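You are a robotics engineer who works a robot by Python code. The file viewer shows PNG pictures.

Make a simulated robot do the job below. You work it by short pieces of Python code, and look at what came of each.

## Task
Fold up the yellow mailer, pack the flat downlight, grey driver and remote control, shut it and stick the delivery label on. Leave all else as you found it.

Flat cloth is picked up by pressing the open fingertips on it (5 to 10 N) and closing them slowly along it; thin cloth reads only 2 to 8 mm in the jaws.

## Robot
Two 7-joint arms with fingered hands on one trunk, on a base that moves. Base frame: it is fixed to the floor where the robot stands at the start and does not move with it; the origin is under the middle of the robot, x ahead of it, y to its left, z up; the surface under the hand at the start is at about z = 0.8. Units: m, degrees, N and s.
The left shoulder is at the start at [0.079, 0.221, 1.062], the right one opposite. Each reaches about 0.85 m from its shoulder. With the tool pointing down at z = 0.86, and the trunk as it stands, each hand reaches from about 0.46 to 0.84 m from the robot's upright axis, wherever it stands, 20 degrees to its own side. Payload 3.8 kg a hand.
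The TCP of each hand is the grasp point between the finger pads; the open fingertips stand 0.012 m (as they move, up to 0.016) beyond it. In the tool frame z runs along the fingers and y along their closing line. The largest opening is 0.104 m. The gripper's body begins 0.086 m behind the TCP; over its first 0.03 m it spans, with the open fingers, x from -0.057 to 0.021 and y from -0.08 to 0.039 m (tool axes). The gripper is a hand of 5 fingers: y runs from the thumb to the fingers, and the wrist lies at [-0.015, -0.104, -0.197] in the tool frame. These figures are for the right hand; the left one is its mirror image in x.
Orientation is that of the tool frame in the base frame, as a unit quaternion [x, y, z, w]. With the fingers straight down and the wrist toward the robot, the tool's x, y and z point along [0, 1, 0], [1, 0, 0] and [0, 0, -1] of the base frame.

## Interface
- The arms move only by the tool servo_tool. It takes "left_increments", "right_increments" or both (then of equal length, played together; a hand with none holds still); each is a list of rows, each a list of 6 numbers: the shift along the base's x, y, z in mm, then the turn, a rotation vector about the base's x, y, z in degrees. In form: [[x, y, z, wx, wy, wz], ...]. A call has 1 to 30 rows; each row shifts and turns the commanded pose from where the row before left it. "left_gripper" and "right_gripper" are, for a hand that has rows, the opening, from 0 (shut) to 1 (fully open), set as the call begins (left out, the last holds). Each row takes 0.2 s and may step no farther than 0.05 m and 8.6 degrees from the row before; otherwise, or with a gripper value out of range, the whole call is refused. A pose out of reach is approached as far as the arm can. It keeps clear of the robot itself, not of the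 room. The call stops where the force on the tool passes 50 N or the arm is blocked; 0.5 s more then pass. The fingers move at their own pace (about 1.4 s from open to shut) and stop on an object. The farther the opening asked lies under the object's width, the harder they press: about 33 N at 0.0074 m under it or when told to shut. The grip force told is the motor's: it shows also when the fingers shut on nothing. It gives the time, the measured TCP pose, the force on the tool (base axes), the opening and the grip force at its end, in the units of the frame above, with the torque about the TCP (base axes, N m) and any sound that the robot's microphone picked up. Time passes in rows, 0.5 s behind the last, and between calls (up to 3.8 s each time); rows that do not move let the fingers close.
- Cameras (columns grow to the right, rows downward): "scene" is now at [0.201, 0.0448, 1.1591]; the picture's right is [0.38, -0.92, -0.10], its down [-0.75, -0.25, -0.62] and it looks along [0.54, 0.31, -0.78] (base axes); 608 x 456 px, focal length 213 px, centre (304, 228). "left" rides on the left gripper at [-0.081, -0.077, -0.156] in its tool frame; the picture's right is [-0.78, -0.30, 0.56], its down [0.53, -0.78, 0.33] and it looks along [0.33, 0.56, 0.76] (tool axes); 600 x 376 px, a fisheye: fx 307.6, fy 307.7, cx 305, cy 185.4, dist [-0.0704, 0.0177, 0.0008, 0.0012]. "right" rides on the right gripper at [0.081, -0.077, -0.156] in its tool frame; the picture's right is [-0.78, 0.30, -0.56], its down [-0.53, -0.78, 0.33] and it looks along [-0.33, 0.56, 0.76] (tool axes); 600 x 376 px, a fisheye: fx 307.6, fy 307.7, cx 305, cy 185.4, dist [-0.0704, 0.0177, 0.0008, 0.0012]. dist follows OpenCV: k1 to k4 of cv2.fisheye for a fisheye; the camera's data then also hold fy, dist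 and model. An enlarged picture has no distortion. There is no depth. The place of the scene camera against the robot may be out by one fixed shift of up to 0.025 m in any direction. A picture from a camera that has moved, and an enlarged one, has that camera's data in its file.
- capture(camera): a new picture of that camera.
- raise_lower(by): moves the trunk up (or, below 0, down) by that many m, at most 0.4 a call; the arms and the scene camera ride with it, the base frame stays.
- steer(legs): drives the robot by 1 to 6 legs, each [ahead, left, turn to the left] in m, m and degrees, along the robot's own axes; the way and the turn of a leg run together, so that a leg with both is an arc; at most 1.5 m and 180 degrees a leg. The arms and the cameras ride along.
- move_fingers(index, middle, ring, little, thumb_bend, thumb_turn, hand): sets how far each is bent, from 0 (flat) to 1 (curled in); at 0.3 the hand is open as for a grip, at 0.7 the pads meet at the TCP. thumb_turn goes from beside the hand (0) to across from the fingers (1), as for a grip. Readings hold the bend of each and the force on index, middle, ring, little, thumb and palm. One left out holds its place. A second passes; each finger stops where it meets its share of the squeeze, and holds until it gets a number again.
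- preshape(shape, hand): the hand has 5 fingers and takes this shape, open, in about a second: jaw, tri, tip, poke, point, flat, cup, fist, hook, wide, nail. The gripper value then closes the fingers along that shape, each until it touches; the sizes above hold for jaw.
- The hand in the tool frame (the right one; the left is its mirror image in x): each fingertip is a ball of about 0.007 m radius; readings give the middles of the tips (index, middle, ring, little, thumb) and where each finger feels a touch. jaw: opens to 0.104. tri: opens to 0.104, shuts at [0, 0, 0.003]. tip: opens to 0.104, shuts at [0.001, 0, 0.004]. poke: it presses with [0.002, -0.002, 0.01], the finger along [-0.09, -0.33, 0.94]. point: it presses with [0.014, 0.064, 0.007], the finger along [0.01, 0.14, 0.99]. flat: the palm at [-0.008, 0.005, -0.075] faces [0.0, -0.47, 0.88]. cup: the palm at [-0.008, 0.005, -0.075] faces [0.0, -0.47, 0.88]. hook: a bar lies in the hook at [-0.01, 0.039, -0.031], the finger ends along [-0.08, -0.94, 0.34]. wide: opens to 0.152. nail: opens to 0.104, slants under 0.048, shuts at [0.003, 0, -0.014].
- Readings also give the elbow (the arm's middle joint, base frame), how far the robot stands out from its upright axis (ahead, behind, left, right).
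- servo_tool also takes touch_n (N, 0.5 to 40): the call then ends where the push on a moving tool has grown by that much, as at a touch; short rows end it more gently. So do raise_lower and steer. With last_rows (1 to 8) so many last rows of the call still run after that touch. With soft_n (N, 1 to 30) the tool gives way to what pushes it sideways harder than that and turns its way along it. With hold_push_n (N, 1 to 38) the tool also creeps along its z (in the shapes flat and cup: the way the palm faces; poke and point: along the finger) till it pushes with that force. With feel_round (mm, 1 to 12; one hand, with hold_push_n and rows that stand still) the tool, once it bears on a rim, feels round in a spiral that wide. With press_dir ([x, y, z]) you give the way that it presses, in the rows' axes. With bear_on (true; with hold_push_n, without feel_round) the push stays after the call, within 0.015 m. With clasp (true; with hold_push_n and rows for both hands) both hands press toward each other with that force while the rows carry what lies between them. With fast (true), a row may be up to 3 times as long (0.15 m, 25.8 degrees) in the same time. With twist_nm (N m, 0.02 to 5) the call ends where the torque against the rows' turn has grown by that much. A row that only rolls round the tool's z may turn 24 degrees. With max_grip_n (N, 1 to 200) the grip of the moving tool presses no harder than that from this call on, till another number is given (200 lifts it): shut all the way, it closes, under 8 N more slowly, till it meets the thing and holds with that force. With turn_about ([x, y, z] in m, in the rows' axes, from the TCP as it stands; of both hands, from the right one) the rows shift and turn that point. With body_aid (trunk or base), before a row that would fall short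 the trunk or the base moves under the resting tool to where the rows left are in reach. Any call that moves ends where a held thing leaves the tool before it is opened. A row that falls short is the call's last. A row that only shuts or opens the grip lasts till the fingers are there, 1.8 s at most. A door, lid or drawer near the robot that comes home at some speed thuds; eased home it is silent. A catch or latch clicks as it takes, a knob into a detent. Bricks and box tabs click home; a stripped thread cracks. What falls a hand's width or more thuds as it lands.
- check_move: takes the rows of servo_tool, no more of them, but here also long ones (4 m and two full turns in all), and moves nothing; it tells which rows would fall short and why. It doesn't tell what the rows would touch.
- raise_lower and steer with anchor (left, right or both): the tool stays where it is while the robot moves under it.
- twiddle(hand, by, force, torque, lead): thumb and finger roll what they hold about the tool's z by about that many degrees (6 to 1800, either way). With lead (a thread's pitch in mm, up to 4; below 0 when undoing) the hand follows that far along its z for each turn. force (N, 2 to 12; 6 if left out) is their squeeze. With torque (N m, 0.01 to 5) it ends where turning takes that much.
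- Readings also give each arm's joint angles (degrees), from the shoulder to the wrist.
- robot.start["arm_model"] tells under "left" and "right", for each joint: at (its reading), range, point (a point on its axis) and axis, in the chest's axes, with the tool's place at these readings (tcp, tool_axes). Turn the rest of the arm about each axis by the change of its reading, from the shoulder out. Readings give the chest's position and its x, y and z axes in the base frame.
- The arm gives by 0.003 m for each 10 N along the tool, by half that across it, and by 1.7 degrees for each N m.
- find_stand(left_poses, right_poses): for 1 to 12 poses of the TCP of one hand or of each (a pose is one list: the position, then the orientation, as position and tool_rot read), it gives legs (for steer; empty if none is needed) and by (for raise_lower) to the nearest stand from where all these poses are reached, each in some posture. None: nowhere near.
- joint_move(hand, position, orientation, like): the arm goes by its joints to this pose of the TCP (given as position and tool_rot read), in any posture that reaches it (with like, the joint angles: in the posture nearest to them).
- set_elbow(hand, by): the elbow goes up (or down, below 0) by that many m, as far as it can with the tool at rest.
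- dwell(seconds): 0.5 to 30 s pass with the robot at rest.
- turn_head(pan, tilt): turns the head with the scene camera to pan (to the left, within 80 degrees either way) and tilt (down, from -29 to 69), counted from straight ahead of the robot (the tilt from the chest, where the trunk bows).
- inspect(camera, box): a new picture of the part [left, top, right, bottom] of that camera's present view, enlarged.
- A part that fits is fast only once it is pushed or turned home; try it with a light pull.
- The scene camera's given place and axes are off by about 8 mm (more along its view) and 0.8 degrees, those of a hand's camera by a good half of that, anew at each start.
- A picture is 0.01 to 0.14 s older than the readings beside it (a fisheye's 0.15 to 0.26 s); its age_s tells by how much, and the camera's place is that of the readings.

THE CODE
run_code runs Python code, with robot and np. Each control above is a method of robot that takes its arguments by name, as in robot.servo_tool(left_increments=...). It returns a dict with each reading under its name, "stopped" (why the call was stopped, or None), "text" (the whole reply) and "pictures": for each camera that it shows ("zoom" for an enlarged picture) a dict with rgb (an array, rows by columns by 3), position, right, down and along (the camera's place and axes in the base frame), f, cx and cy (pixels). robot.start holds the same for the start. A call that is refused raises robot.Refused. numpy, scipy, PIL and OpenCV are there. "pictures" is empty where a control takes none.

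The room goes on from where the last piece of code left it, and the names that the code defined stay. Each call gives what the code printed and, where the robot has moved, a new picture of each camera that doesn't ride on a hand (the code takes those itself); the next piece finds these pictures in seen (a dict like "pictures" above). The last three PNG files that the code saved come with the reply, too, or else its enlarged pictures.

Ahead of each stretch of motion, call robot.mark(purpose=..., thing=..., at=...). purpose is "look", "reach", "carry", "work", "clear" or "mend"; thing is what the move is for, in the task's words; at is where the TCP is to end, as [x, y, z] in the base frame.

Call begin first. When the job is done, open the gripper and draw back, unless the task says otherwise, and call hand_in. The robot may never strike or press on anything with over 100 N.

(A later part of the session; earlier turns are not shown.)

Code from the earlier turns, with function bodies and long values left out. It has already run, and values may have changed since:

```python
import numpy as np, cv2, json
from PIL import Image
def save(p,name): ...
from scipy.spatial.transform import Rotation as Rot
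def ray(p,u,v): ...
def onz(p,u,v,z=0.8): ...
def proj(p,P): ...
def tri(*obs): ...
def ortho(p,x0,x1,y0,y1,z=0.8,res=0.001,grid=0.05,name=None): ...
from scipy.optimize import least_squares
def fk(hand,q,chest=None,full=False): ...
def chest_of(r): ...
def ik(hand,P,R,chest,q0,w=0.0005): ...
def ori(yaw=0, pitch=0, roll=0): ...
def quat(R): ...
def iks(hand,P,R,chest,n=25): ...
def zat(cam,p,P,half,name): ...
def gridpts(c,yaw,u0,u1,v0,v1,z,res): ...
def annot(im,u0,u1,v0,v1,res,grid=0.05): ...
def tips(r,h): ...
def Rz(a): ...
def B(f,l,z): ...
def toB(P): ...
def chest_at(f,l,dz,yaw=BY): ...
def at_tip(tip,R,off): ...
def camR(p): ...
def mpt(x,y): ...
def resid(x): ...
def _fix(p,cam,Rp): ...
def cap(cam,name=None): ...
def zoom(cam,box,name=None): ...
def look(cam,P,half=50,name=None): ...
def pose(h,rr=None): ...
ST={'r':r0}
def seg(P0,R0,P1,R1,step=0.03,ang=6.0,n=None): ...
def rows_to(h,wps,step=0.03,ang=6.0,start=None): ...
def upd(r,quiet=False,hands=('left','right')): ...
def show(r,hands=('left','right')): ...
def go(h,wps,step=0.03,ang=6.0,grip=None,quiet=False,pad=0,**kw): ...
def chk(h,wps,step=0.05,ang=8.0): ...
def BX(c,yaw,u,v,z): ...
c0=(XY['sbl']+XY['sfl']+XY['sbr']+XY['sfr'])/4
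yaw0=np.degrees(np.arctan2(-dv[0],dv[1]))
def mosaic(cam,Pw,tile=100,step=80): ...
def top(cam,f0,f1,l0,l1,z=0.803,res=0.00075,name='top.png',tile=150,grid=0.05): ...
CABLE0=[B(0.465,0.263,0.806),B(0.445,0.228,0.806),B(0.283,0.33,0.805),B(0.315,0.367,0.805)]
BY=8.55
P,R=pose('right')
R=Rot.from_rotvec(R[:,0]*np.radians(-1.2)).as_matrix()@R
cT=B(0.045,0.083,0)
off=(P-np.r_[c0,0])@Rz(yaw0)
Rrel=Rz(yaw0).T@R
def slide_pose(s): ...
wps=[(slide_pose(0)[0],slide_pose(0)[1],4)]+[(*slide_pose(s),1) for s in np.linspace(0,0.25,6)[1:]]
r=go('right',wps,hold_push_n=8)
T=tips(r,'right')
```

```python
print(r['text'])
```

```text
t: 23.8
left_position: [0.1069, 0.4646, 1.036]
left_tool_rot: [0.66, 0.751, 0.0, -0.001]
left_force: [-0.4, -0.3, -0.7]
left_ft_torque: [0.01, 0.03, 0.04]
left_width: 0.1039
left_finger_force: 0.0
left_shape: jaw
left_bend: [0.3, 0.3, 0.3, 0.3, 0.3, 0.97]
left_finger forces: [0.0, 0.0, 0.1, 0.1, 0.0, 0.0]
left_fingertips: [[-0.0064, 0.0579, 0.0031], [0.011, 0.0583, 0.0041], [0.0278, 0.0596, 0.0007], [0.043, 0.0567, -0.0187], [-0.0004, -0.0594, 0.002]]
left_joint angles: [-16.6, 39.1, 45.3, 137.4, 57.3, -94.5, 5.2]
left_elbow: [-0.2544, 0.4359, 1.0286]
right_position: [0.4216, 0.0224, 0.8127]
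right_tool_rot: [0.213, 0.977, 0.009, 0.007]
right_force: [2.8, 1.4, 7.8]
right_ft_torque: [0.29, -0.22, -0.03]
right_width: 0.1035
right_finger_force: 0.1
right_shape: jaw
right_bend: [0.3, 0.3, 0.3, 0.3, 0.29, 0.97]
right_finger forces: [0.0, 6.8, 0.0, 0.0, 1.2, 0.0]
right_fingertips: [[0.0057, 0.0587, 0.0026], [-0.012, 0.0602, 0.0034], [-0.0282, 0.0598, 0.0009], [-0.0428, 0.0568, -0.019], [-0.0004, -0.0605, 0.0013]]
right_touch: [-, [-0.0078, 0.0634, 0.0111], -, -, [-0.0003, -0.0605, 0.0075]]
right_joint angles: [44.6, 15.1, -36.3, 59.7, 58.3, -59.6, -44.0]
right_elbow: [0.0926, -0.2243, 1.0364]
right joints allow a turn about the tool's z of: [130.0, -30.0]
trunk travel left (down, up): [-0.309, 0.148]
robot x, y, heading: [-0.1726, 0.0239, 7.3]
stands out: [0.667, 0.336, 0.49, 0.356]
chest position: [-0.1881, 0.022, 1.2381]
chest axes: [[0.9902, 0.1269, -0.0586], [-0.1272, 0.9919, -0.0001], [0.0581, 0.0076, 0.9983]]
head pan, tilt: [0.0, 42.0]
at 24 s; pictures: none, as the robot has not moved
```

```python
robot.mark(purpose='mend',thing='yellow mailer',at=BX(c0,yaw0,0.005,-0.11,0.80).tolist())
r=upd(robot.preshape(shape='wide',hand='right'),hands=('right',))
print(np.array(r['right_fingertips']),r['right_bend'],tips(r,'right'))
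look('scene',pose('right')[0],35,'a3.png');
```

```text
t 24.6 stopped: None
  right B [ 0.1542 -0.0013  0.8065] z [ 0.01  0.   -1.  ] y [0.54 0.84 0.  ] F [0.2 1.1 0.3] w 0.1495 ff [0.0, 0.1, 0.0, 0.0, 0.0, 0.0] q [45, 15, -37, 59, 58, -60, -44]
[[ 0.0068  0.0832 -0.0132]
 [-0.0111  0.0811 -0.0118]
 [-0.0279  0.08   -0.0138]
 [-0.0448  0.0739 -0.0328]
 [ 0.0018 -0.0829 -0.0141]] [0.13, 0.17, 0.16, 0.05, 0.0, 1.0] [[ 0.4472  0.0997  0.8201]
 [ 0.4627  0.0904  0.8187]
 [ 0.4775  0.0824  0.8208]
 [ 0.4903  0.0699  0.8398]
 [ 0.3833 -0.0537  0.8202]]
at 25 s; pictures: scene, a3.png
```

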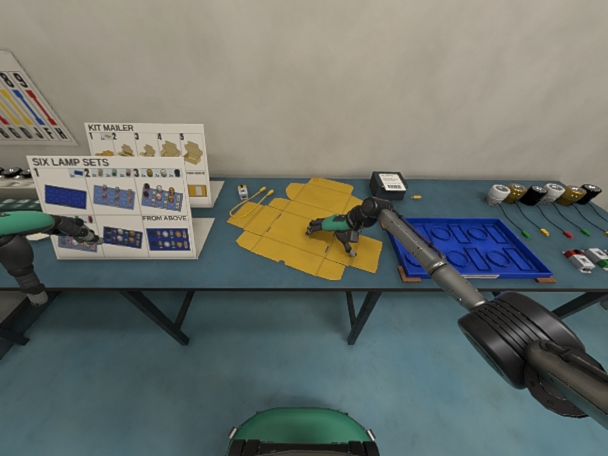

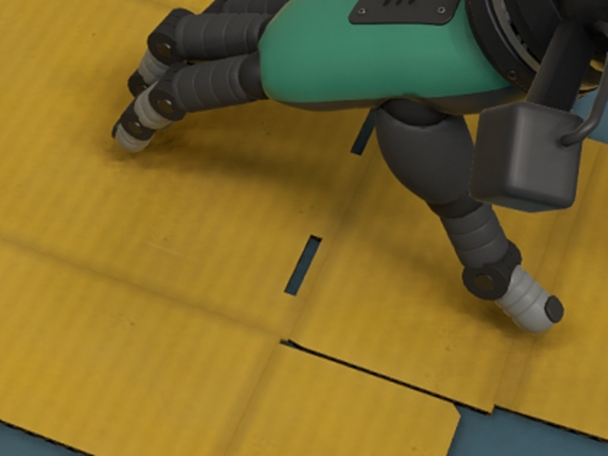

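```python
off=np.array([0.0,-0.11,0.7985]); Rrel=ori(77,0.3)
P0,R0=slide_pose(0); print(P0,(P0+np.array(r['right_fingertips'])@R0.T))
robot.mark(purpose='carry',thing='yellow mailer',at=slide_pose(1)[0].tolist())
r=go('right',[(P0+[0,0,0.003],R0,2)],quiet=True)
wps=[(pose('right')[0],None,5)]
Pn,Rn=pose('right')
rows=[[0.]*6]*6+rows_to('right',[(*slide_pose(s),1) for s in np.linspace(0,0.25,6)[1:]],start=slide_pose(0))
r=upd(robot.servo_tool(right_increments=rows,hold_push_n=7),hands=('right',)); print(r.get('right_touch'),r['right_fingertips'])
top('scene',-0.05,0.55,-0.25,0.45,z=0.802,tile=200,res=0.001);
```

```text
[0.4435 0.0122 0.7985] [[ 0.4768  0.0887  0.8121]
 [ 0.4916  0.0784  0.8107]
 [ 0.5059  0.0695  0.8127]
 [ 0.5178  0.056   0.8317]
 [ 0.4028 -0.0601  0.8122]]
t 28.2 stopped: None
  right B [ 0.145  -0.0181  0.7949] z [ 0.01  0.01 -1.  ] y [0.51 0.86 0.01] F [1.9 0.  6.7] w 0.1517 ff [0.0, 4.9, 0.0, 0.0, 1.8, 0.0] q [43, 17, -35, 60, 61, -60, -49]
  > right joints allow a turn about the tool's z of: [140.0, -30.0]
[None, [-0.0083, 0.0881, -0.0075], None, None, [0.0001, -0.0839, -0.0084]] [[0.0057, 0.0817, -0.0142], [-0.0111, 0.0847, -0.0135], [-0.0281, 0.0844, -0.017], [-0.0466, 0.078, -0.0385], [-0.0003, -0.0845, -0.0164]]
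at 28 s; pictures: scene, top.png
```

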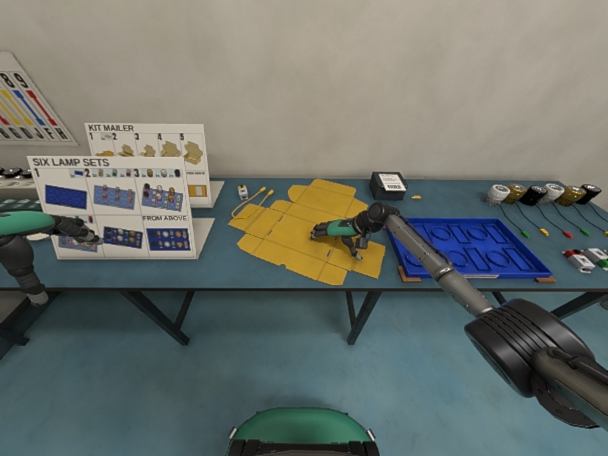

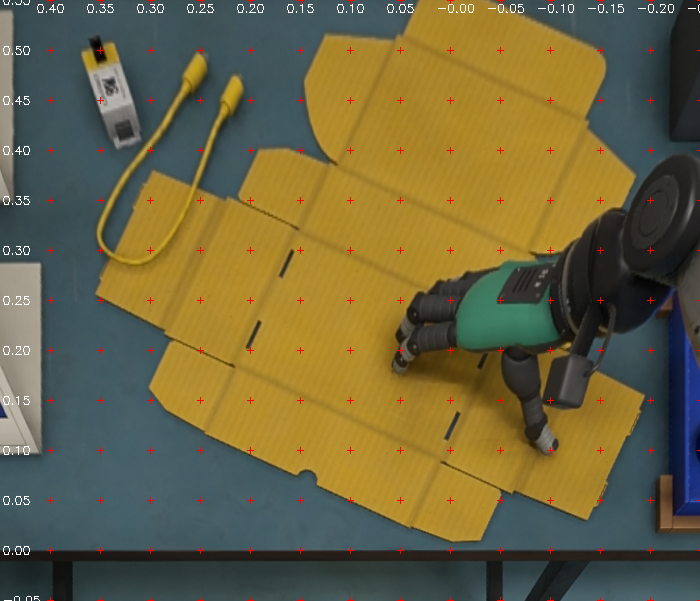

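```python
T=tips(r,'right'); print(T, r['right_bend'], r['right_ft_torque'],r['right_force'])
look('right',T[1],40,'a1.png'); look('scene',T[1],20,'a3.png'); 
Lc2=cap('left','left.png')
```

```text
[[ 0.4378  0.0808  0.8101]
 [ 0.4546  0.0773  0.8095]
 [ 0.4702  0.0706  0.8131]
 [ 0.4847  0.0575  0.8346]
 [ 0.381  -0.0755  0.8102]] [0.14, 0.15, 0.12, 0.0, 0.0, 1.0] [0.22, -0.12, 0.0] [1.9, 0.3, 6.7]
at 28 s; pictures: a1.png, a3.png, left.png
```

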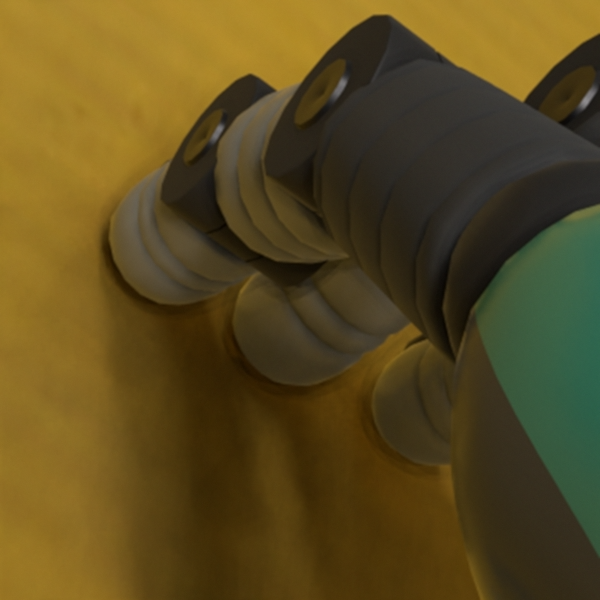

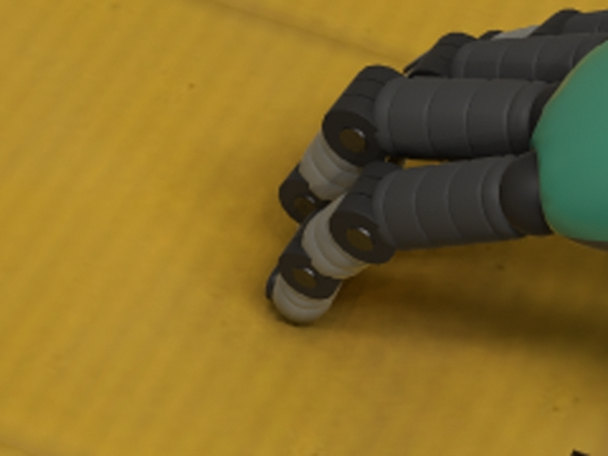

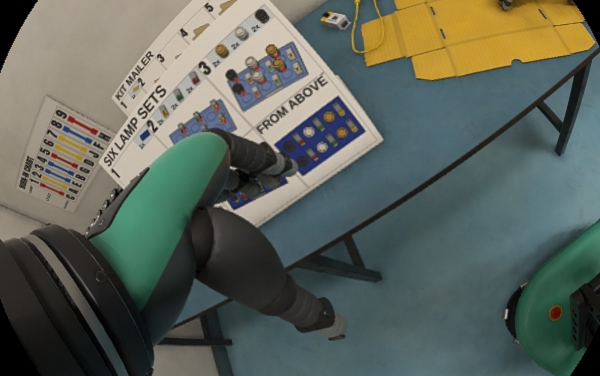

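```python
r=upd(robot.move_fingers(hand='right',index=0.04,middle=0.04,ring=0.04,little=0.04),hands=('right',))
print(np.array(r['right_fingertips']),r['right_bend'],tips(r,'right'),r.get('right_touch'))
look('scene',pose('right')[0],35,'a3.png');
```

```text
t 29.6 stopped: None
  right B [ 0.1443 -0.0181  0.7928] z [ 0. -0. -1.] y [ 0.51  0.86 -0.  ] F [1.1 1.3 5.7] w 0.1614 ff [0.0, 0.1, 0.0, 0.0, 4.8, 0.0] q [43, 16, -36, 59, 60, -61, -49]
[[ 0.0109  0.0925 -0.0189]
 [-0.0101  0.1013 -0.0191]
 [-0.0322  0.093  -0.0197]
 [-0.0514  0.0741 -0.0347]
 [-0.0003 -0.0845 -0.0164]] [0.03, 0.04, 0.04, 0.05, 0.0, 1.0] [[ 0.4366  0.0928  0.8115]
 [ 0.4594  0.0931  0.8118]
 [ 0.4768  0.077   0.8124]
 [ 0.4874  0.0523  0.8275]
 [ 0.3803 -0.0753  0.8093]] [None, None, None, None, [0.0002, -0.0836, -0.0105]]
at 30 s; pictures: scene, a3.png
```

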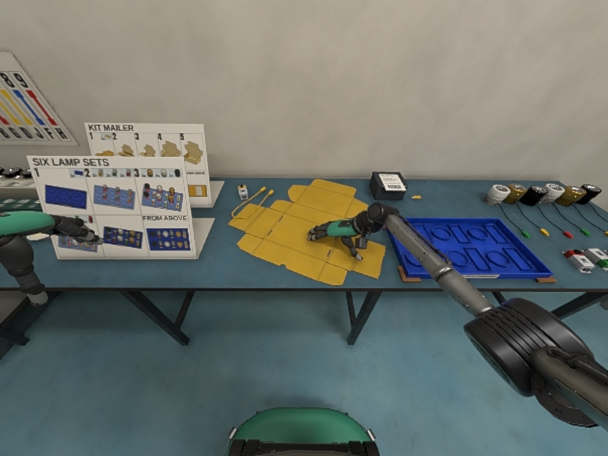

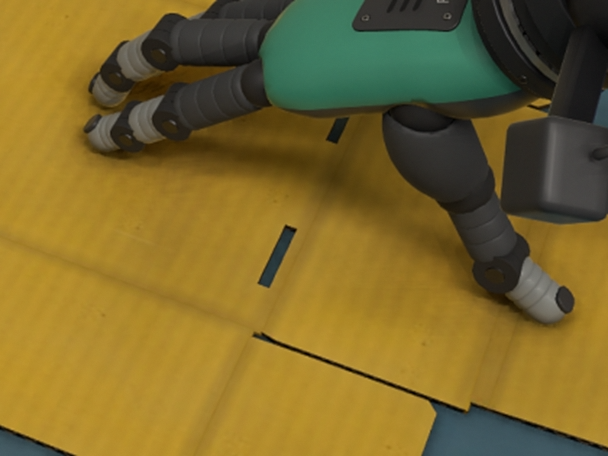

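```python
def slider(h,cf,cl,yw,tf,tl,tyw,P=None,R=None):
    if P is None: P,R=pose(h)
    ca=B(cf,cl,0); cb=B(tf,tl,0); o=(P-ca)@Rz(BY+yw); Rr=Rz(BY+yw).T@R
    def f(s):
        y=BY+yw+(tyw-yw)*s; return ca*(1-s)+cb*s+Rz(y)@o, Rz(y)@Rr
    return f
P,R=pose('right'); R2=Rot.from_rotvec(R[:,0]*np.radians(1.6)).as_matrix()@R
print((P+np.array(r['right_fingertips'])@R2.T)[:,2])
sp=slider('right',0.2055,0.081,-24.3,0.045,0.083,0,P,R2)
robot.mark(purpose='carry',thing='yellow mailer',at=sp(1)[0].tolist())
wps=[(P,R2,2),(P,R2,1)]+[(*sp(s),1) for s in np.linspace(0,0.45,10)[1:]]
r=go('right',wps,hold_push_n=6); print(r.get('right_touch'))
top('scene',-0.05,0.55,-0.25,0.45,z=0.802,tile=200,res=0.001);
```

```text
[0.8089 0.8089 0.8098 0.8254 0.8117]
t 32.5 stopped: None
  right B [ 0.0919 -0.0278  0.7906] z [-0.01 -0.02 -1.  ] y [ 0.34  0.94 -0.02] F [2.9 1.1 4.8] w 0.1626 ff [0.6, 0.4, 0.7, 0.0, 3.6, 0.0] q [37, 22, -36, 71, 64, -67, -54]
  > right joints allow a turn about the tool's z of: [180.0, -50.0]
[[0.0115, 0.093, -0.0132], [-0.0116, 0.1029, -0.014], [-0.0318, 0.0944, -0.0142], None, [0.0001, -0.0838, -0.0105]]
at 32 s; pictures: scene, top.png
```

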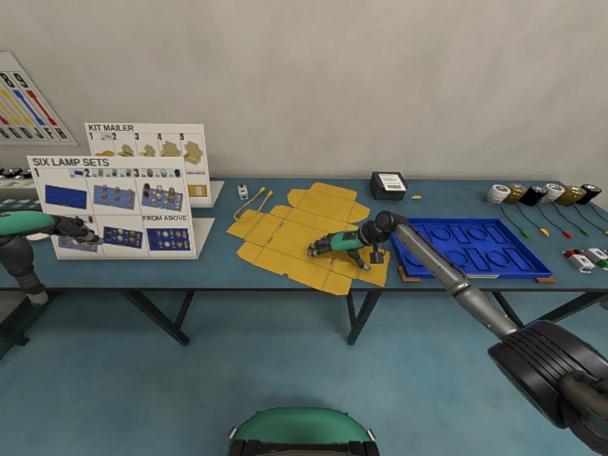

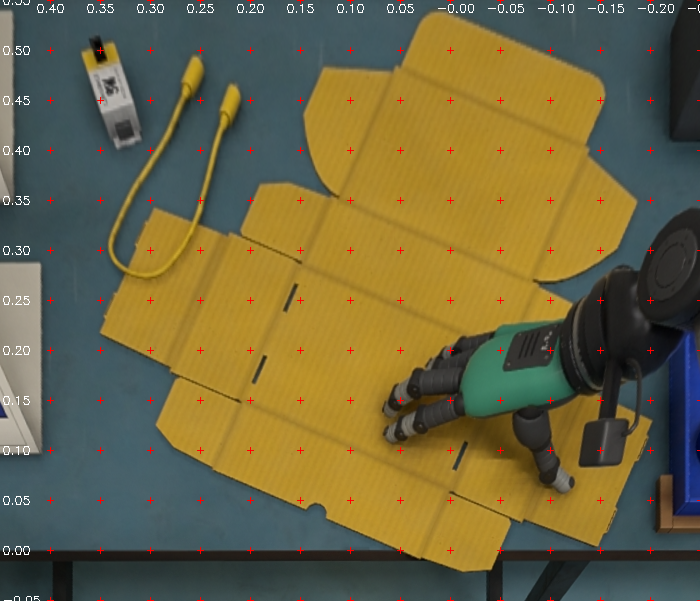

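```python
print(np.array(r['right_fingertips']),r['right_bend'],tips(r,'right'),r['right_ft_torque'])
M=top('scene',0.2,0.53,0.15,0.42,z=0.804,tile=80,res=0.0005,name='top.png');
```

```text
[[ 0.0118  0.0936 -0.0198]
 [-0.0118  0.1031 -0.0201]
 [-0.0322  0.0938 -0.0201]
 [-0.0514  0.0741 -0.0347]
 [-0.0003 -0.0845 -0.0164]] [0.03, 0.04, 0.03, 0.05, 0.0, 1.0] [[ 0.3686  0.0801  0.8081]
 [ 0.3936  0.0847  0.8083]
 [ 0.4118  0.0716  0.8085]
 [ 0.4267  0.0488  0.8236]
 [ 0.345  -0.0969  0.809 ]] [-0.13, -0.02, -0.01]
at 32 s; pictures: top.png
```

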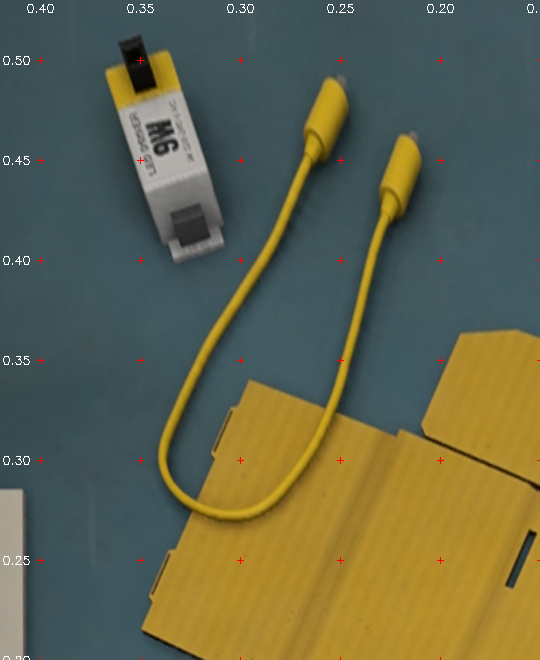

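```python
cN=B(0.174,0.0745,0); yN=BY-23.2
Pn=BX(cN,yN,0.015,-0.045,0.7915); Rn=ori(yN+78,-3.0)
print((Pn+np.array(r['right_fingertips'])@Rn.T)[:,2])
sp=slider('right',0.174,0.0745,-23.2,0.045,0.083,0,Pn,Rn)
robot.mark(purpose='mend',thing='yellow mailer',at=Pn.tolist())
P,R=pose('right')
r=go('right',[(P+(Pn-P)*0.1+[0,0,0.016],R,1),(Pn+[0,0,0.016],Rn,4),(Pn+[0,0,0.003],Rn,2)])
robot.mark(purpose='carry',thing='yellow mailer',at=sp(1)[0].tolist())
rows=[[0.]*6]*5+rows_to('right',[(*sp(s),1) for s in np.linspace(0,0.5,9)[1:]],start=sp(0))
r=upd(robot.servo_tool(right_increments=rows,hold_push_n=15),hands=('right',)); print(r.get('right_touch'),r['right_fingertips'])
top('scene',-0.1,0.55,-0.25,0.45,z=0.802,tile=200,res=0.001);
```

```text
[0.8064 0.8062 0.8067 0.8223 0.8123]
t 33.4 stopped: stopped in row 3 (right hand): the held thing left the tool; the commanded pose is now the measured one
  right B [ 0.0966 -0.0234  0.7999] z [-0.01 -0.02 -1.  ] y [ 0.34  0.94 -0.02] F [-0.5 -0.   0.8] w 0.1616 ff [0.0, 0.0, 0.0, 0.0, 0.0, 0.0] q [38, 22, -36, 71, 64, -68, -54]
  > right joints allow a turn about the tool's z of: [180.0, -50.0]
  > stopped in row 3 (right hand): the held thing left the tool; the commanded pose is now the measured one
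t 36.4 stopped: None
  right B [ 0.0471 -0.0195  0.792 ] z [ 0.01 -0.   -1.  ] y [ 0.16  0.99 -0.  ] F [ 5.8 -0.5 15.7] w 0.1616 ff [0.0, 9.8, 0.0, 0.0, 6.1, 0.0] q [32, 26, -36, 80, 68, -70, -61]
  > right joints allow a turn about the tool's z of: [140.0, -90.0]
[None, [-0.003, 0.1041, -0.011], None, None, [-0.0026, -0.0855, -0.0099]] [[0.0103, 0.0922, -0.0197], [-0.0039, 0.1031, -0.0163], [-0.0316, 0.0926, -0.019], [-0.0514, 0.0741, -0.0347], [-0.0024, -0.0845, -0.0164]]
at 36 s; pictures: scene, top.png
```

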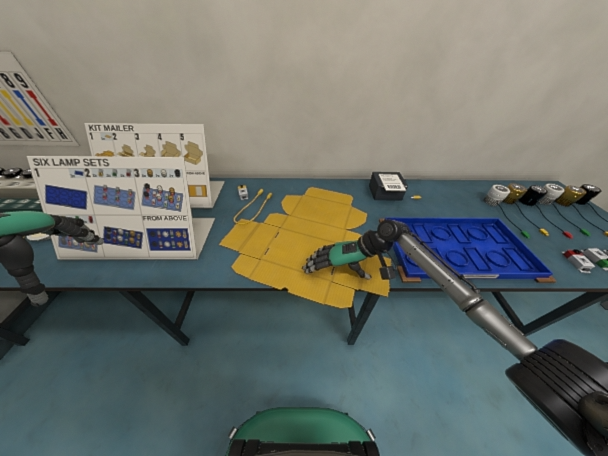

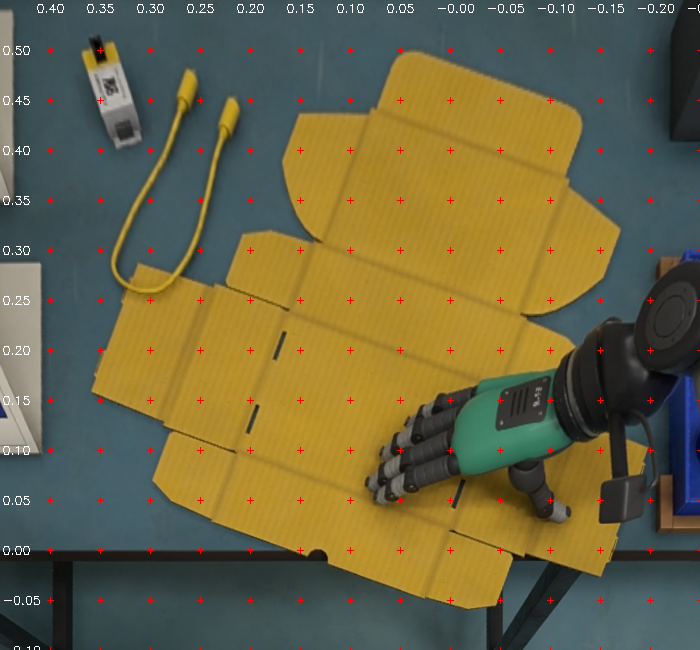

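```python
from scipy.spatial.transform import Slerp
def resample(h,wps,step,ang,start=None):
    P,R=start or pose(h); Ps=[P]; Rs=[R]; S=[0.]
    for w in wps:
        P1=np.array(w[0],float); R1=Rs[-1] if w[1] is None else w[1]
        c=w[2] if len(w)>2 else max(np.linalg.norm(P1-Ps[-1])/step,np.degrees(Rot.from_matrix(R1@Rs[-1].T).magnitude())/ang,1e-3)
        Ps.append(P1); Rs.append(R1); S.append(S[-1]+c)
    return np.array(S),np.array(Ps),Rs
def mkrows(S,Ps,Rs,n):
    t=np.clip(np.linspace(0,S[-1],n+1),0,S[-1]); P=np.stack([np.interp(t,S,Ps[:,i]) for i in range(3)],1)
    R=Slerp(S,Rot.from_matrix(Rs))(t)
    return [[float(x) for x in np.r_[(P[i+1]-P[i])*1000,np.degrees((R[i+1]*R[i].inv()).as_rotvec())]] for i in range(n)]
def plan(left=None,right=None,step=0.03,ang=6.0,starts={}):
    T={h:resample(h,w,step,ang,starts.get(h)) for h,w in (('left',left),('right',right)) if w}
    n=int(np.ceil(max(t[0][-1] for t in T.values())-1e-6))
    return {h+'_increments':mkrows(*t,n) for h,t in T.items()}
class Halt(Exception): pass
def play(left=None,right=None,step=0.03,ang=6.0,quiet=False,starts={},ok=(),pre=0,pad=0,**kw):
    rows=plan(left,right,step,ang,starts); rows={k:[[0.]*6]*pre+v+[[0.]*6]*pad for k,v in rows.items()}
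    n=len(next(iter(rows.values()))); hs=tuple(k.split('_')[0] for k in rows)
    for i in range(0,n,30):
        r=upd(robot.servo_tool(**{k:v[i:i+30] for k,v in rows.items()},**kw),quiet or i+30<n,hs)
        if r['stopped']:
            if any(o in r['stopped'] for o in ok): return r
            show(r); raise Halt(r['stopped'])
    return r
def check(left=None,right=None):
    rows=plan(left,right,0.05,8.0); n=len(next(iter(rows.values())))
    if n>30:
        T={h:resample(h,w,0.05,8.0) for h,w in (('left',left),('right',right)) if w}; rows={h+'_increments':mkrows(*t,30) for h,t in T.items()}
    print('\n'.join(l for l in robot.check_move(**rows)['text'].split('\n') if 'fingertips' not in l))
BOX={'f':0.131,'l':0.0805,'yaw':-19.8}
def U(u,v,h): return B(BOX['f'],BOX['l'],0)+Rz(BY+BOX['yaw'])@np.array([u,v,0])+np.array([0,0,0.8025+h])
def toU(P): return (np.array(P)-B(BOX['f'],BOX['l'],0.8025))@Rz(BY+BOX['yaw'])
def O(yaw=0,pitch=0,roll=0): return ori(BY+BOX['yaw']+yaw,pitch,roll)
def OB(yaw=0,pitch=0,roll=0): return ori(BY+yaw,pitch,roll)
MID=np.array([-0.010,0.102,-0.019])
Rf=OB(0,0)
PL=U(0.015,0.085,0.03); RL=O(-55,0.6)
wl=[(B(-0.08,0.33,1.0),OB(-25)),(B(0.0,0.22,0.94),OB(-50)),(PL+[0,0,0.03],RL),(PL,RL)]
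tip0=B(-0.013,-0.012,0.763)
P,R=pose('right')
wr=[(P+[0,0,0.03],R),(B(-0.06,-0.03,0.85),OB(45)),(at_tip(B(-0.07,-0.012,0.83),Rf,MID),Rf)]
check(wl,wr); check(None,wr+[(at_tip(tip0,Rf,MID),Rf),(at_tip(U(-0.05,-0.075,0.05),Rf,MID),Rf)])
print(toU(tip0))
```

```text
left hand would fall short: row 3 (row 3: joint 4 at its end (1 is at the shoulder); short by 0.014 m and 2.0 degrees; another posture of the arm reaches the last pose; with body_aid the robot looks for a place from which the rows are in reach)
every row is in reach
[-0.1042 -0.1358 -0.0395]
at 36 s; pictures: scene
```

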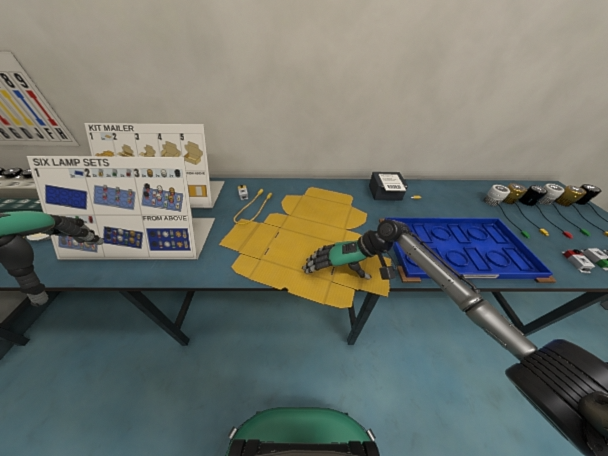

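```python
wl=[(B(-0.04,0.34,0.99),OB(-20)),(B(0.04,0.22,0.92),OB(-50)),(PL+[0,0,0.025],RL),(PL,RL)]
tip0=B(-0.013,0.045,0.763); print(toU(tip0))
wr=[(B(-0.03,-0.04,0.845),OB(50)),(at_tip(B(-0.075,0.04,0.83),Rf,MID),Rf)]
check(wl,[(P+[0,0,0.03],R)]+wr+[(at_tip(tip0,Rf,MID),Rf),(at_tip(U(-0.05,-0.075,0.05),Rf,MID),Rf)])
check(wl,[(P+[0,0,0.03],R)]+wr)
```

```text
[-0.1235 -0.0822 -0.0395]
every row is in reach
every row is in reach
at 36 s; pictures: scene
```

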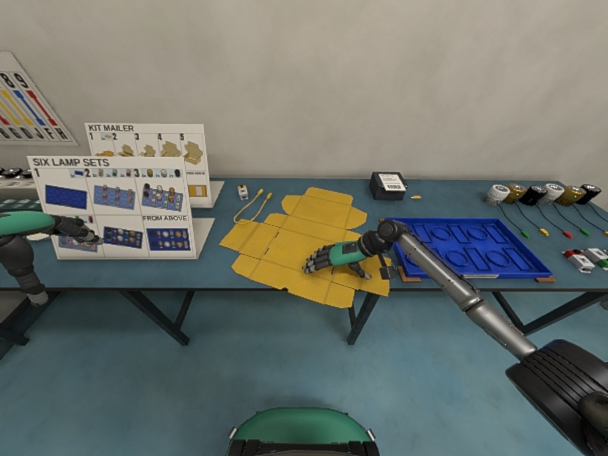

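```python
robot.mark(purpose='reach',thing='yellow mailer',at=at_tip(tip0,Rf,MID).tolist())
r=play(right=[(P+[0,0,0.035],R,2)],ok=('held thing',))
r=play(left=wl,right=wr,step=0.035,ang=7)
r=play(left=[(U(0.015,0.085,0.0),RL)],step=0.004,touch_n=6,ok=('force on the tool changed',))
print(tips(r,'right'),r['right_bend'],r['right_fingertips'])
top('scene',-0.1,0.5,-0.25,0.45,z=0.802,tile=200,res=0.001);
cap('right','right.png');
```

```text
t 37.4 stopped: stopped in row 2 (right hand): the held thing left the tool; the commanded pose is now the measured one
  right B [ 0.0414 -0.0193  0.8045] z [-0.   -0.02 -1.  ] y [ 0.15  0.99 -0.02] F [ 0.4 -0.2  0.6] w 0.1615 ff [0.0, 0.0, 0.0, 0.0, 0.1, 0.0] q [32, 27, -36, 82, 68, -72, -59]
  > right joints allow a turn about the tool's z of: [150.0, -120.0]
  > stopped in row 2 (right hand): the held thing left the tool; the commanded pose is now the measured one
t 41.1 stopped: None
  left B [0.1728 0.1544 0.8336] z [-0.   -0.01 -1.  ] y [ 0.27 -0.96  0.01] F [-0.8  0.1  0.6] w 0.1039 ff [0.0, 0.1, 0.0, 0.1, 0.0, 0.0] q [54, 10, -34, 44, 66, -69, -65]
  right B [-0.1769  0.0493  0.8102] z [ 0.01 -0.   -1.  ] y [ 1.   -0.    0.01] F [-0.2  0.4  0.5] w 0.1615 ff [0.0, 0.0, 0.1, 0.1, 0.0, 0.0] q [-24, 15, -43, 131, -34, -74, 43]
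  > left joints allow a turn about the tool's z of: [10.0, -150.0]
  > right joints allow a turn about the tool's z of: [0.0, -290.0]
t 43.1 stopped: stopped in row 8 (left hand): the force on the tool changed by as much as was asked; the commanded pose now lies on the row's line, as far along as the tool got
  left B [0.1721 0.1554 0.8135] z [ 0.   -0.02 -1.  ] y [ 0.26 -0.97  0.02] F [-0.8  0.5  0.6] w 0.1039 ff [0.0, 0.7, 0.1, 0.0, 0.1, 0.0] q [55, 8, -34, 38, 66, -67, -70]
  > left joints allow a turn about the tool's z of: [10.0, -140.0]
  > stopped in row 8 (left hand): the force on the tool changed by as much as was asked; the commanded pose now lies on the row's line, as far along as the tool got
[[ 0.1738  0.0457  0.8304]
 [ 0.1854  0.0255  0.8247]
 [ 0.1804  0.0043  0.8298]
 [ 0.165  -0.018   0.8455]
 [ 0.0007  0.0085  0.8245]] [0.04, 0.04, 0.04, 0.05, 0.0, 1.0] [[0.0103, 0.0922, -0.0197], [-0.0113, 0.1006, -0.0139], [-0.0316, 0.0926, -0.019], [-0.0514, 0.0741, -0.0347], [-0.0008, -0.0846, -0.0148]]
at 43 s; pictures: scene, top.png, right.png
```

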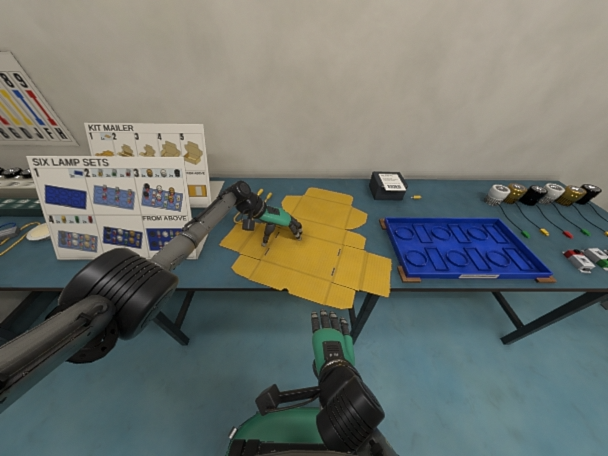

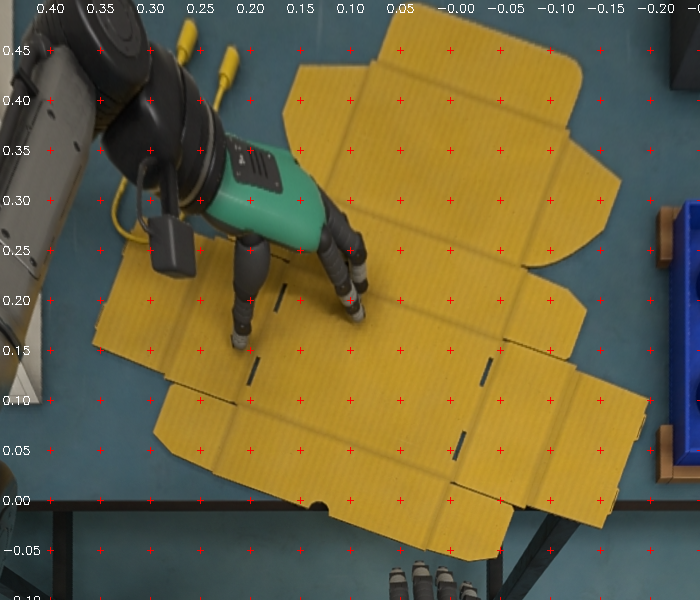

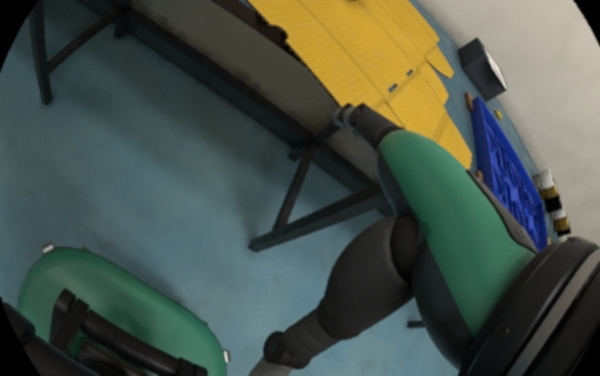

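```python
BOX.update(f=0.128,l=0.080,yaw=-19.9)
MID=np.array([-0.0113,0.1006,-0.0139])
def bear(h,n,rows=4):
    return upd(robot.servo_tool(**{h+'_increments':[[0.]*6]*rows},hold_push_n=n,bear_on=True),hands=(h,))
robot.mark(purpose='work',thing='yellow mailer',at=at_tip(U(-0.085,-0.08,0.05),Rf,MID).tolist())
r=bear('left',9)
def fw(th,rad,v=-0.082,gap=0.009):
    a=np.radians(th); return U(-0.074-rad*np.cos(a)-gap*np.sin(a),v,rad*np.sin(a)-gap*np.cos(a))
tp=[B(-0.068,0.043,0.795),B(-0.045,0.043,0.768),B(-0.015,0.043,0.766),B(-0.015,0.043,0.80),fw(25,0.05),fw(45,0.052),fw(65,0.054),fw(85,0.055)]
print([toB(t).round(3) for t in tp])
wr=[(at_tip(t,Rf,MID),Rf) for t in tp]
check(None,wr)
```

```text
t 44.1 stopped: None
  left B [0.1722 0.1552 0.8131] z [ 0.01 -0.02 -1.  ] y [ 0.25 -0.97  0.03] F [-2.9  2.8  8.7] w 0.1041 ff [0.0, 7.9, 0.0, 0.1, 1.0, 0.0] q [55, 8, -33, 38, 66, -66, -71]
  > left joints allow a turn about the tool's z of: [0.0, -140.0]
[array([-0.068,  0.043,  0.795]), array([-0.045,  0.043,  0.768]), array([-0.015,  0.043,  0.766]), array([-0.015,  0.043,  0.8  ]), array([-0.016,  0.045,  0.815]), array([-0.01 ,  0.043,  0.833]), array([0.001, 0.039, 0.848]), array([0.018, 0.033, 0.857])]
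every row is in reach
at 44 s; pictures: scene
```

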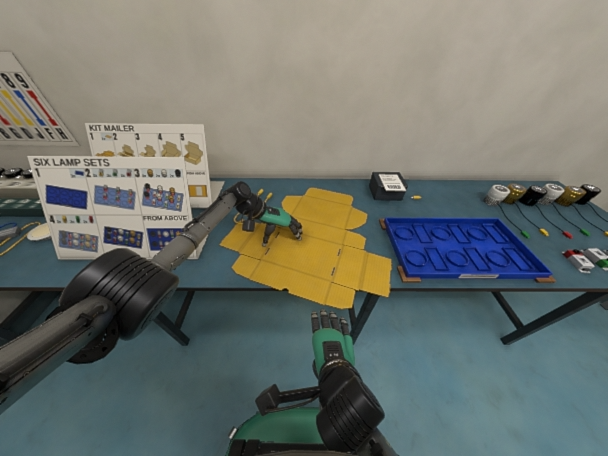

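```python
print(np.array([toU(t) for t in tips(r,'left')]), toU(pose('left')[0]))
RL=O(-55,0.9); PL=U(0.008,0.042,0.009)
print(np.array([toU(PL+RL@t) for t in r['left_fingertips']]), toB(PL+RL@[-0.081,-0.077,-0.156]))
e=at_tip(fw(120,0.055),Rf,MID); print(toB(e+Rf@[0.081,-0.077,-0.156]),toB(e+Rf@[0.01,0.03,-0.07]))
check([(PL,RL)],[(at_tip(t,Rf,MID),Rf) for t in tp+[fw(120,0.055)]])
```

```text
[[ 0.0436  0.0345  0.009 ]
 [ 0.0582  0.044   0.0081]
 [ 0.0727  0.0526  0.0116]
 [ 0.0831  0.0639  0.0311]
 [-0.018   0.1354  0.0078]] [0.0159 0.0858 0.0106]
[[ 0.036  -0.0091  0.0068]
 [ 0.0505  0.0005  0.0058]
 [ 0.065   0.0091  0.0092]
 [ 0.0756  0.0205  0.0286]
 [-0.0263  0.0915  0.0069]] [0.0509 0.1724 0.9663]
[-0.1286  0.1137  0.9967] [-0.0216  0.0427  0.9107]
every row is in reach
at 44 s; pictures: scene
```

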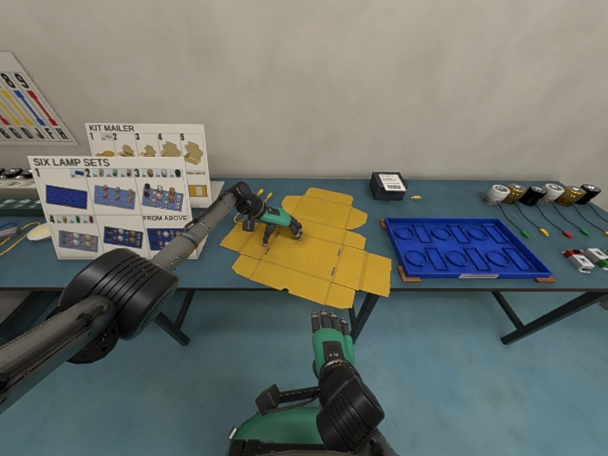

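```python
RL=O(-66,1.0); PL=U(-0.002,0.04,0.009)
P,R=pose('left')
robot.mark(purpose='reach',thing='yellow mailer',at=PL.tolist())
r=play(left=[(P+[0,0,0.014],R),(PL+[0,0,0.014],RL),(PL+[0,0,0.006],RL)],right=[(at_tip(t,Rf,MID),Rf) for t in tp[:3]],step=0.02,ang=4)
r=bear('left',12,6)
print(np.array([toU(t) for t in tips(r,'left')]),np.array([toB(t) for t in tips(r,'right')]))
robot.mark(purpose='work',thing='yellow mailer',at=at_tip(tp[-1],Rf,MID).tolist())
r=play(right=[(at_tip(t,Rf,MID),Rf) for t in tp[3:6]],step=0.008,pad=2)
show(r,('left',)); print(r.get('right_touch'))
look('scene',U(0,0,0.03),75,'a1.png'); cap('left','left.png');
```

```text
t 45.6 stopped: None
  left B [0.1394 0.1206 0.8127] z [-0.   -0.01 -1.  ] y [ 0.08 -1.    0.01] F [1.2 1.2 2.4] w 0.1029 ff [0.0, 3.3, 0.0, 0.0, 0.0, 0.1] q [52, 7, -36, 44, 66, -72, -73]
  right B [-0.1147  0.0511  0.7523] z [ 0. -0. -1.] y [ 1. -0.  0.] F [ 0.4 -0.4  0. ] w 0.1615 ff [0.0, 0.0, 0.5, 0.1, 0.0, 0.1] q [-13, 13, -40, 115, -26, -67, 45]
  > left joints allow a turn about the tool's z of: [10.0, -160.0]
  > right joints allow a turn about the tool's z of: [20.0, -260.0]
t 47.4 stopped: None
  left B [0.1397 0.1206 0.8124] z [ 0.01 -0.03 -1.  ] y [ 0.08 -1.    0.03] F [-1.1  3.3 13.7] w 0.1039 ff [0.1, 12.2, 0.1, 0.1, 1.1, 0.0] q [52, 7, -35, 44, 67, -71, -74]
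  > left joints allow a turn about the tool's z of: [10.0, -160.0]
[[ 0.0155 -0.0132  0.0084]
 [ 0.0313 -0.0062  0.0079]
 [ 0.0473 -0.0005  0.0111]
 [ 0.0596  0.0089  0.0305]
 [-0.0285  0.0968  0.0063]] [[-0.0233  0.0624  0.7714]
 [-0.015   0.0407  0.7656]
 [-0.0231  0.0205  0.7708]
 [-0.0416  0.0008  0.7866]
 [-0.2002  0.0519  0.7671]]
t 50.1 stopped: None
  right B [-0.1127  0.0561  0.8188] z [-0.    0.01 -1.  ] y [ 1.    0.01 -0.  ] F [-2.2  1.7 -3.8] w 0.1615 ff [0.1, 0.0, 3.5, 0.1, 0.1, 0.0] q [-10, 12, -41, 125, -23, -79, 40]
  > right joints allow a turn about the tool's z of: [20.0, -260.0]
t 50.1 stopped: None
  left B [0.14   0.1167 0.8135] z [ 0.01 -0.02 -1.  ] y [ 0.08 -1.    0.02] F [ 1.3 -2.1 13.3] w 0.0939 ff [0.0, 9.6, 0.0, 0.0, 2.9, 0.0] q [52, 6, -35, 43, 67, -71, -74]
  > right joints allow a turn about the tool's z of: [20.0, -260.0]
[None, None, [-0.042, 0.0974, -0.0261], None, None]
at 51 s; pictures: scene, a1.png, left.png
```

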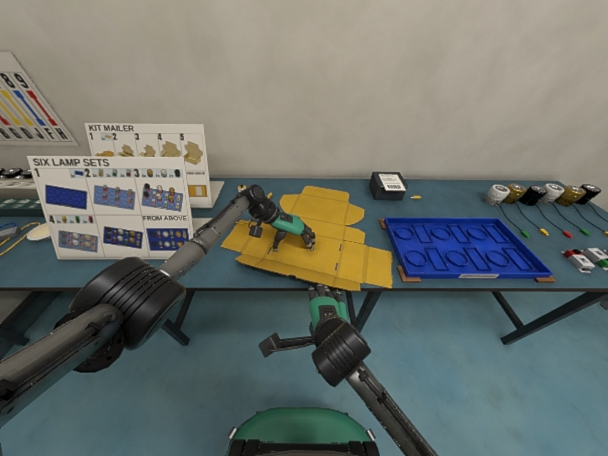

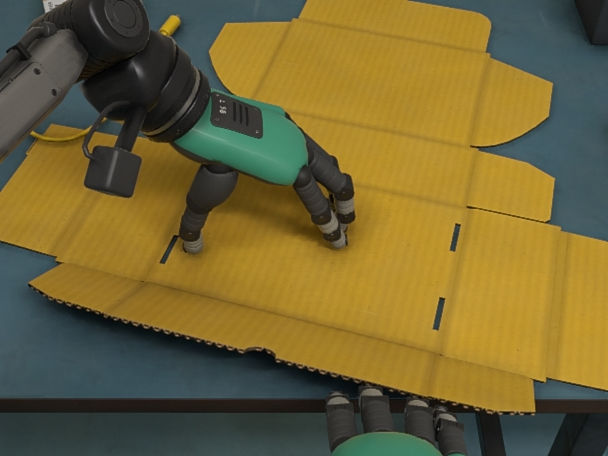

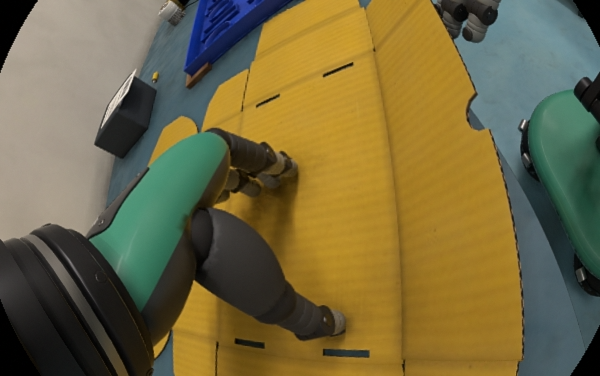

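```python
A_=0.0745; B_=0.1155; ZT=0.8032
def mir(p,s): return [(a,b*s) for a,b in p]
PAN={'base':(None,None,None,[(-A_,B_),(A_,B_),(A_,-B_),(-A_,-B_)]),
 'fw':('base',(-A_,0),(0,1,0),[(-A_,.113),(-.149,.113),(-.149,-.113),(-A_,-.113)]),
 'bw':('base',(A_,0),(0,-1,0),[(A_,.113),(.148,.113),(.148,-.113),(A_,-.113)]),
 'lid':('bw',(.148,0),(0,-1,0),[(.148,.104),(.2927,.104),(.2927,-.104),(.148,-.104)]),
 'tuck':('lid',(.2927,0),(0,-1,0),[(.2927,.1),(.345,.1),(.357,.094),(.361,.083),(.361,-.083),(.357,-.094),(.345,-.1),(.2927,-.1)])}
ear=[(.0775,.113),(.0775,.179),(.0815,.1825),(.131,.1825),(.1445,.157),(.147,.113)]
for s_,n in ((1,'L'),(-1,'R')):
    PAN['fe'+n]=('fw',(0,.113*s_),(s_,0,0),mir([(-a,b) for a,b in ear],s_))
    PAN['be'+n]=('bw',(0,.113*s_),(s_,0,0),mir(ear,s_))
    PAN['sw'+n]=('base',(0,B_*s_),(s_,0,0),mir([(-.0755,B_),(-.0755,.192),(.0755,.192),(.0755,B_)],s_))
    PAN['st'+n]=('sw'+n,(0,.192*s_),(s_,0,0),mir([(-.0715,.192),(-.0712,.199),(.0712,.199),(.0715,.192)],s_))
    PAN['iw'+n]=('st'+n,(0,.199*s_),(s_,0,0),mir([(-.0712,.199),(-.068,.27),(.068,.27),(.0712,.199)],s_))
    PAN['df'+n]=('lid',(0,.104*s_),(s_,0,0),mir([(.15,.104),(.158,.130),(.182,.154),(.212,.17),(.263,.17),(.286,.104)],s_))
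for k in PAN: BOX.setdefault(k,0.)
BOX.update(dz=0.,tu=0.,tv=0.)
def panT(n,bx):
    if n=='base':
        return Rz(BY+bx['yaw'])@Rot.from_euler('xy',[bx['tu'],bx['tv']],degrees=True).as_matrix(), B(bx['f'],bx['l'],ZT+bx['dz'])
    par,p,ax,_=PAN[n]; R,t=panT(par,bx); Ri=Rot.from_rotvec(np.array(ax)*np.radians(bx[n])).as_matrix(); p=np.r_[p,0]
    return R@Ri, t+R@(p-Ri@p)
def PP(n,u,v,h=0,bx=None):
    R,t=panT(n,bx or BOX); return t+R@np.array([u,v,h])
SL={'sbl':(.039,.109),'sfl':(-.039,.109),'sbr':(.039,-.109),'sfr':(-.039,-.109)}
def overlay(p,name,bx=None,scale=1.5,extra=()):
    bx=bx or BOX; im=cv2.resize(p['rgb'],None,fx=scale,fy=scale,interpolation=cv2.INTER_CUBIC)
    polys=[[PP(n,*q,0,bx) for q in v[3]] for n,v in PAN.items()]+[[PP('base',u+a,v+b,0,bx) for a,b in ((-.015,-.002),(-.015,.002),(.015,.002),(.015,-.002))] for u,v in SL.values()]
    for pl in polys:
        pl=np.array(pl+[pl[0]]); d=np.concatenate([np.linspace(pl[i],pl[i+1],6) for i in range(len(pl)-1)])
        if ((d-p['position'])@p['along']).min()<0.01: continue
        cv2.polylines(im,[np.round(proj(p,d)*scale*8).astype(np.int32)],False,(255,0,0),1,cv2.LINE_AA,3)
    for X in extra: cv2.circle(im,tuple(int(x) for x in proj(p,X)[0]*scale),3,(0,255,255),1)
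    Image.fromarray(im).save(name)
def fit(obs,free):
    # obs: (picture, panel, u, v, px, py)
    def f(x):
        bx=dict(BOX); bx.update(zip(free,x)); out=[]
        for p,n,u,v,a,b in obs:
            o,d=ray(p,a+.5,b+.5); w=PP(n,u,v,0,bx)-o; out.append((w-d*(w@d))*1000)
        sc=np.array([100 if k in('f','l','dz') else 0.1 for k in free])*0.02
        return np.r_[np.concatenate(out),(x-x0)*sc]
    x0=np.array([BOX[k] for k in free],float); s=least_squares(f,x0,x_scale=[0.001 if k in('f','l','dz') else 1 for k in free])
    BOX.update(zip(free,map(float,s.x))); print({k:round(BOX[k],4 if k in('f','l','dz') else 1) for k in free},'res mm',np.linalg.norm(s.fun[:3*len(obs)].reshape(-1,3),axis=1).round(1))
def U(u,v,h): return B(BOX['f'],BOX['l'],ZT)+Rz(BY+BOX['yaw'])@np.array([u,v,h])
def toU(P): return (np.array(P)-B(BOX['f'],BOX['l'],ZT))@Rz(BY+BOX['yaw'])
p=look('scene',B(0.128,0.08,0.8325),75,'a1.png')
fit([(p,'base',.039,-.109,455.5,237),(p,'base',-.039,-.109,439,313),(p,'base',-.039,.109,169,249),(p,'feR',-.131,-.1825,535,411),(p,'feL',-.131,.1825,28,284),(p,'bw',.148,-.113,479,150),(p,'dfR',.263,-.17,552,82)],['f','l','yaw','fw'])
overlay(p,'a1.png',extra=tips(r,'right'))
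```

```text
{'f': 0.1393, 'l': 0.0725, 'yaw': -16.2, 'fw': 33.8} res mm [0.4 0.2 1.  1.1 0.7 1.2 1.4]
at 53 s; pictures: a1.png
```

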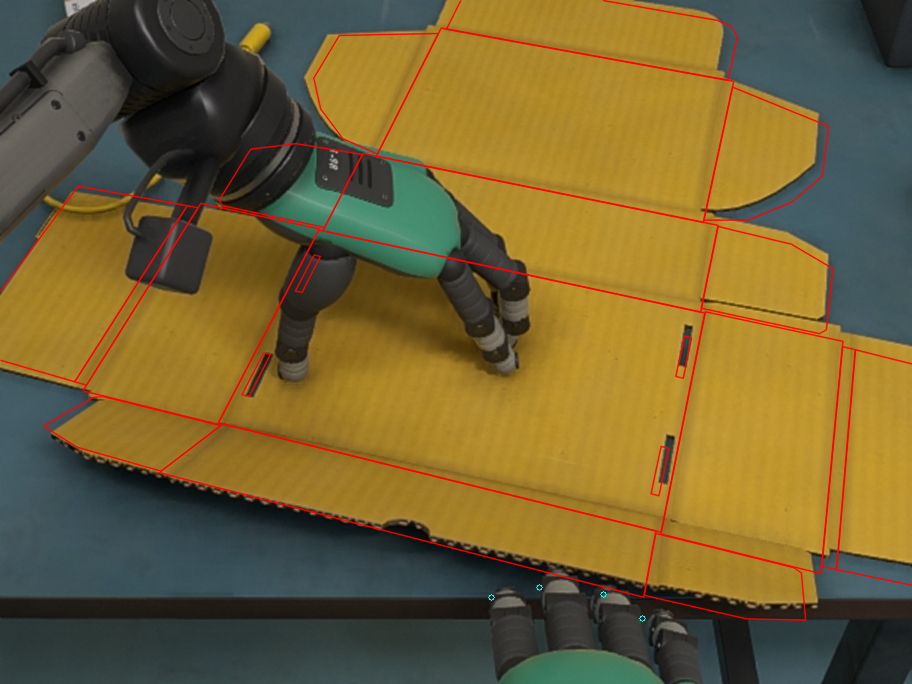

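```python
k=1/1.5
fit([(p,'base',.039,-.109,686*k,345*k),(p,'base',-.039,-.109,667*k,460*k),(p,'base',-.039,.109,259*k,375*k),(p,'feR',-.131,-.1825,817*k,603*k),(p,'feL',-.131,.1825,52*k,432*k),(p,'dfR',.263,-.17,818*k,114*k)],['f','l','yaw','fw'])
c=robot.capture(camera='right'); print(c.keys())
r=upd(robot.dwell(seconds=0.5))
p=look('scene',U(0,0,0.03),75); overlay(p,'a1.png',extra=np.r_[tips(r,'right'),tips(r,'left')])
print(np.array([toU(t) for t in tips(r,'left')]),np.array([toU(t) for t in tips(r,'right')]))
```

```text
{'f': 0.1424, 'l': 0.0699, 'yaw': -14.4, 'fw': 33.3} res mm [0.7 0.4 1.  0.7 0.6 0.5]
dict_keys(['stopped', 'text', 'taken', 'pictures'])
t 56.1 stopped: None
  left B [0.1395 0.1164 0.8137] z [ 0.   -0.02 -1.  ] y [ 0.08 -1.    0.02] F [ 1.7 -2.1 11.9] w 0.094 ff [0.1, 7.5, 0.0, 0.1, 3.8, 0.0] q [52, 7, -36, 43, 66, -71, -74]
  right B [-0.1133  0.0546  0.8202] z [ 0.  0. -1.] y [1. 0. 0.] F [ 0.4 -0.2 -0.1] w 0.1615 ff [0.1, 0.1, 0.1, 0.0, 0.1, 0.1] q [-10, 13, -41, 126, -24, -78, 40]
[[-0.0017 -0.0125  0.0086]
 [ 0.0157 -0.0087  0.0081]
 [ 0.0312 -0.0031  0.0111]
 [ 0.0445  0.0049  0.0304]
 [-0.0332  0.0958  0.0073]] [[-0.1573 -0.0451  0.0371]
 [-0.1437 -0.0639  0.0313]
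 [-0.1448 -0.0857  0.0375]
 [-0.1593 -0.1094  0.052 ]
 [-0.3256 -0.1003  0.0314]]
at 57 s; pictures: scene, a1.png
```

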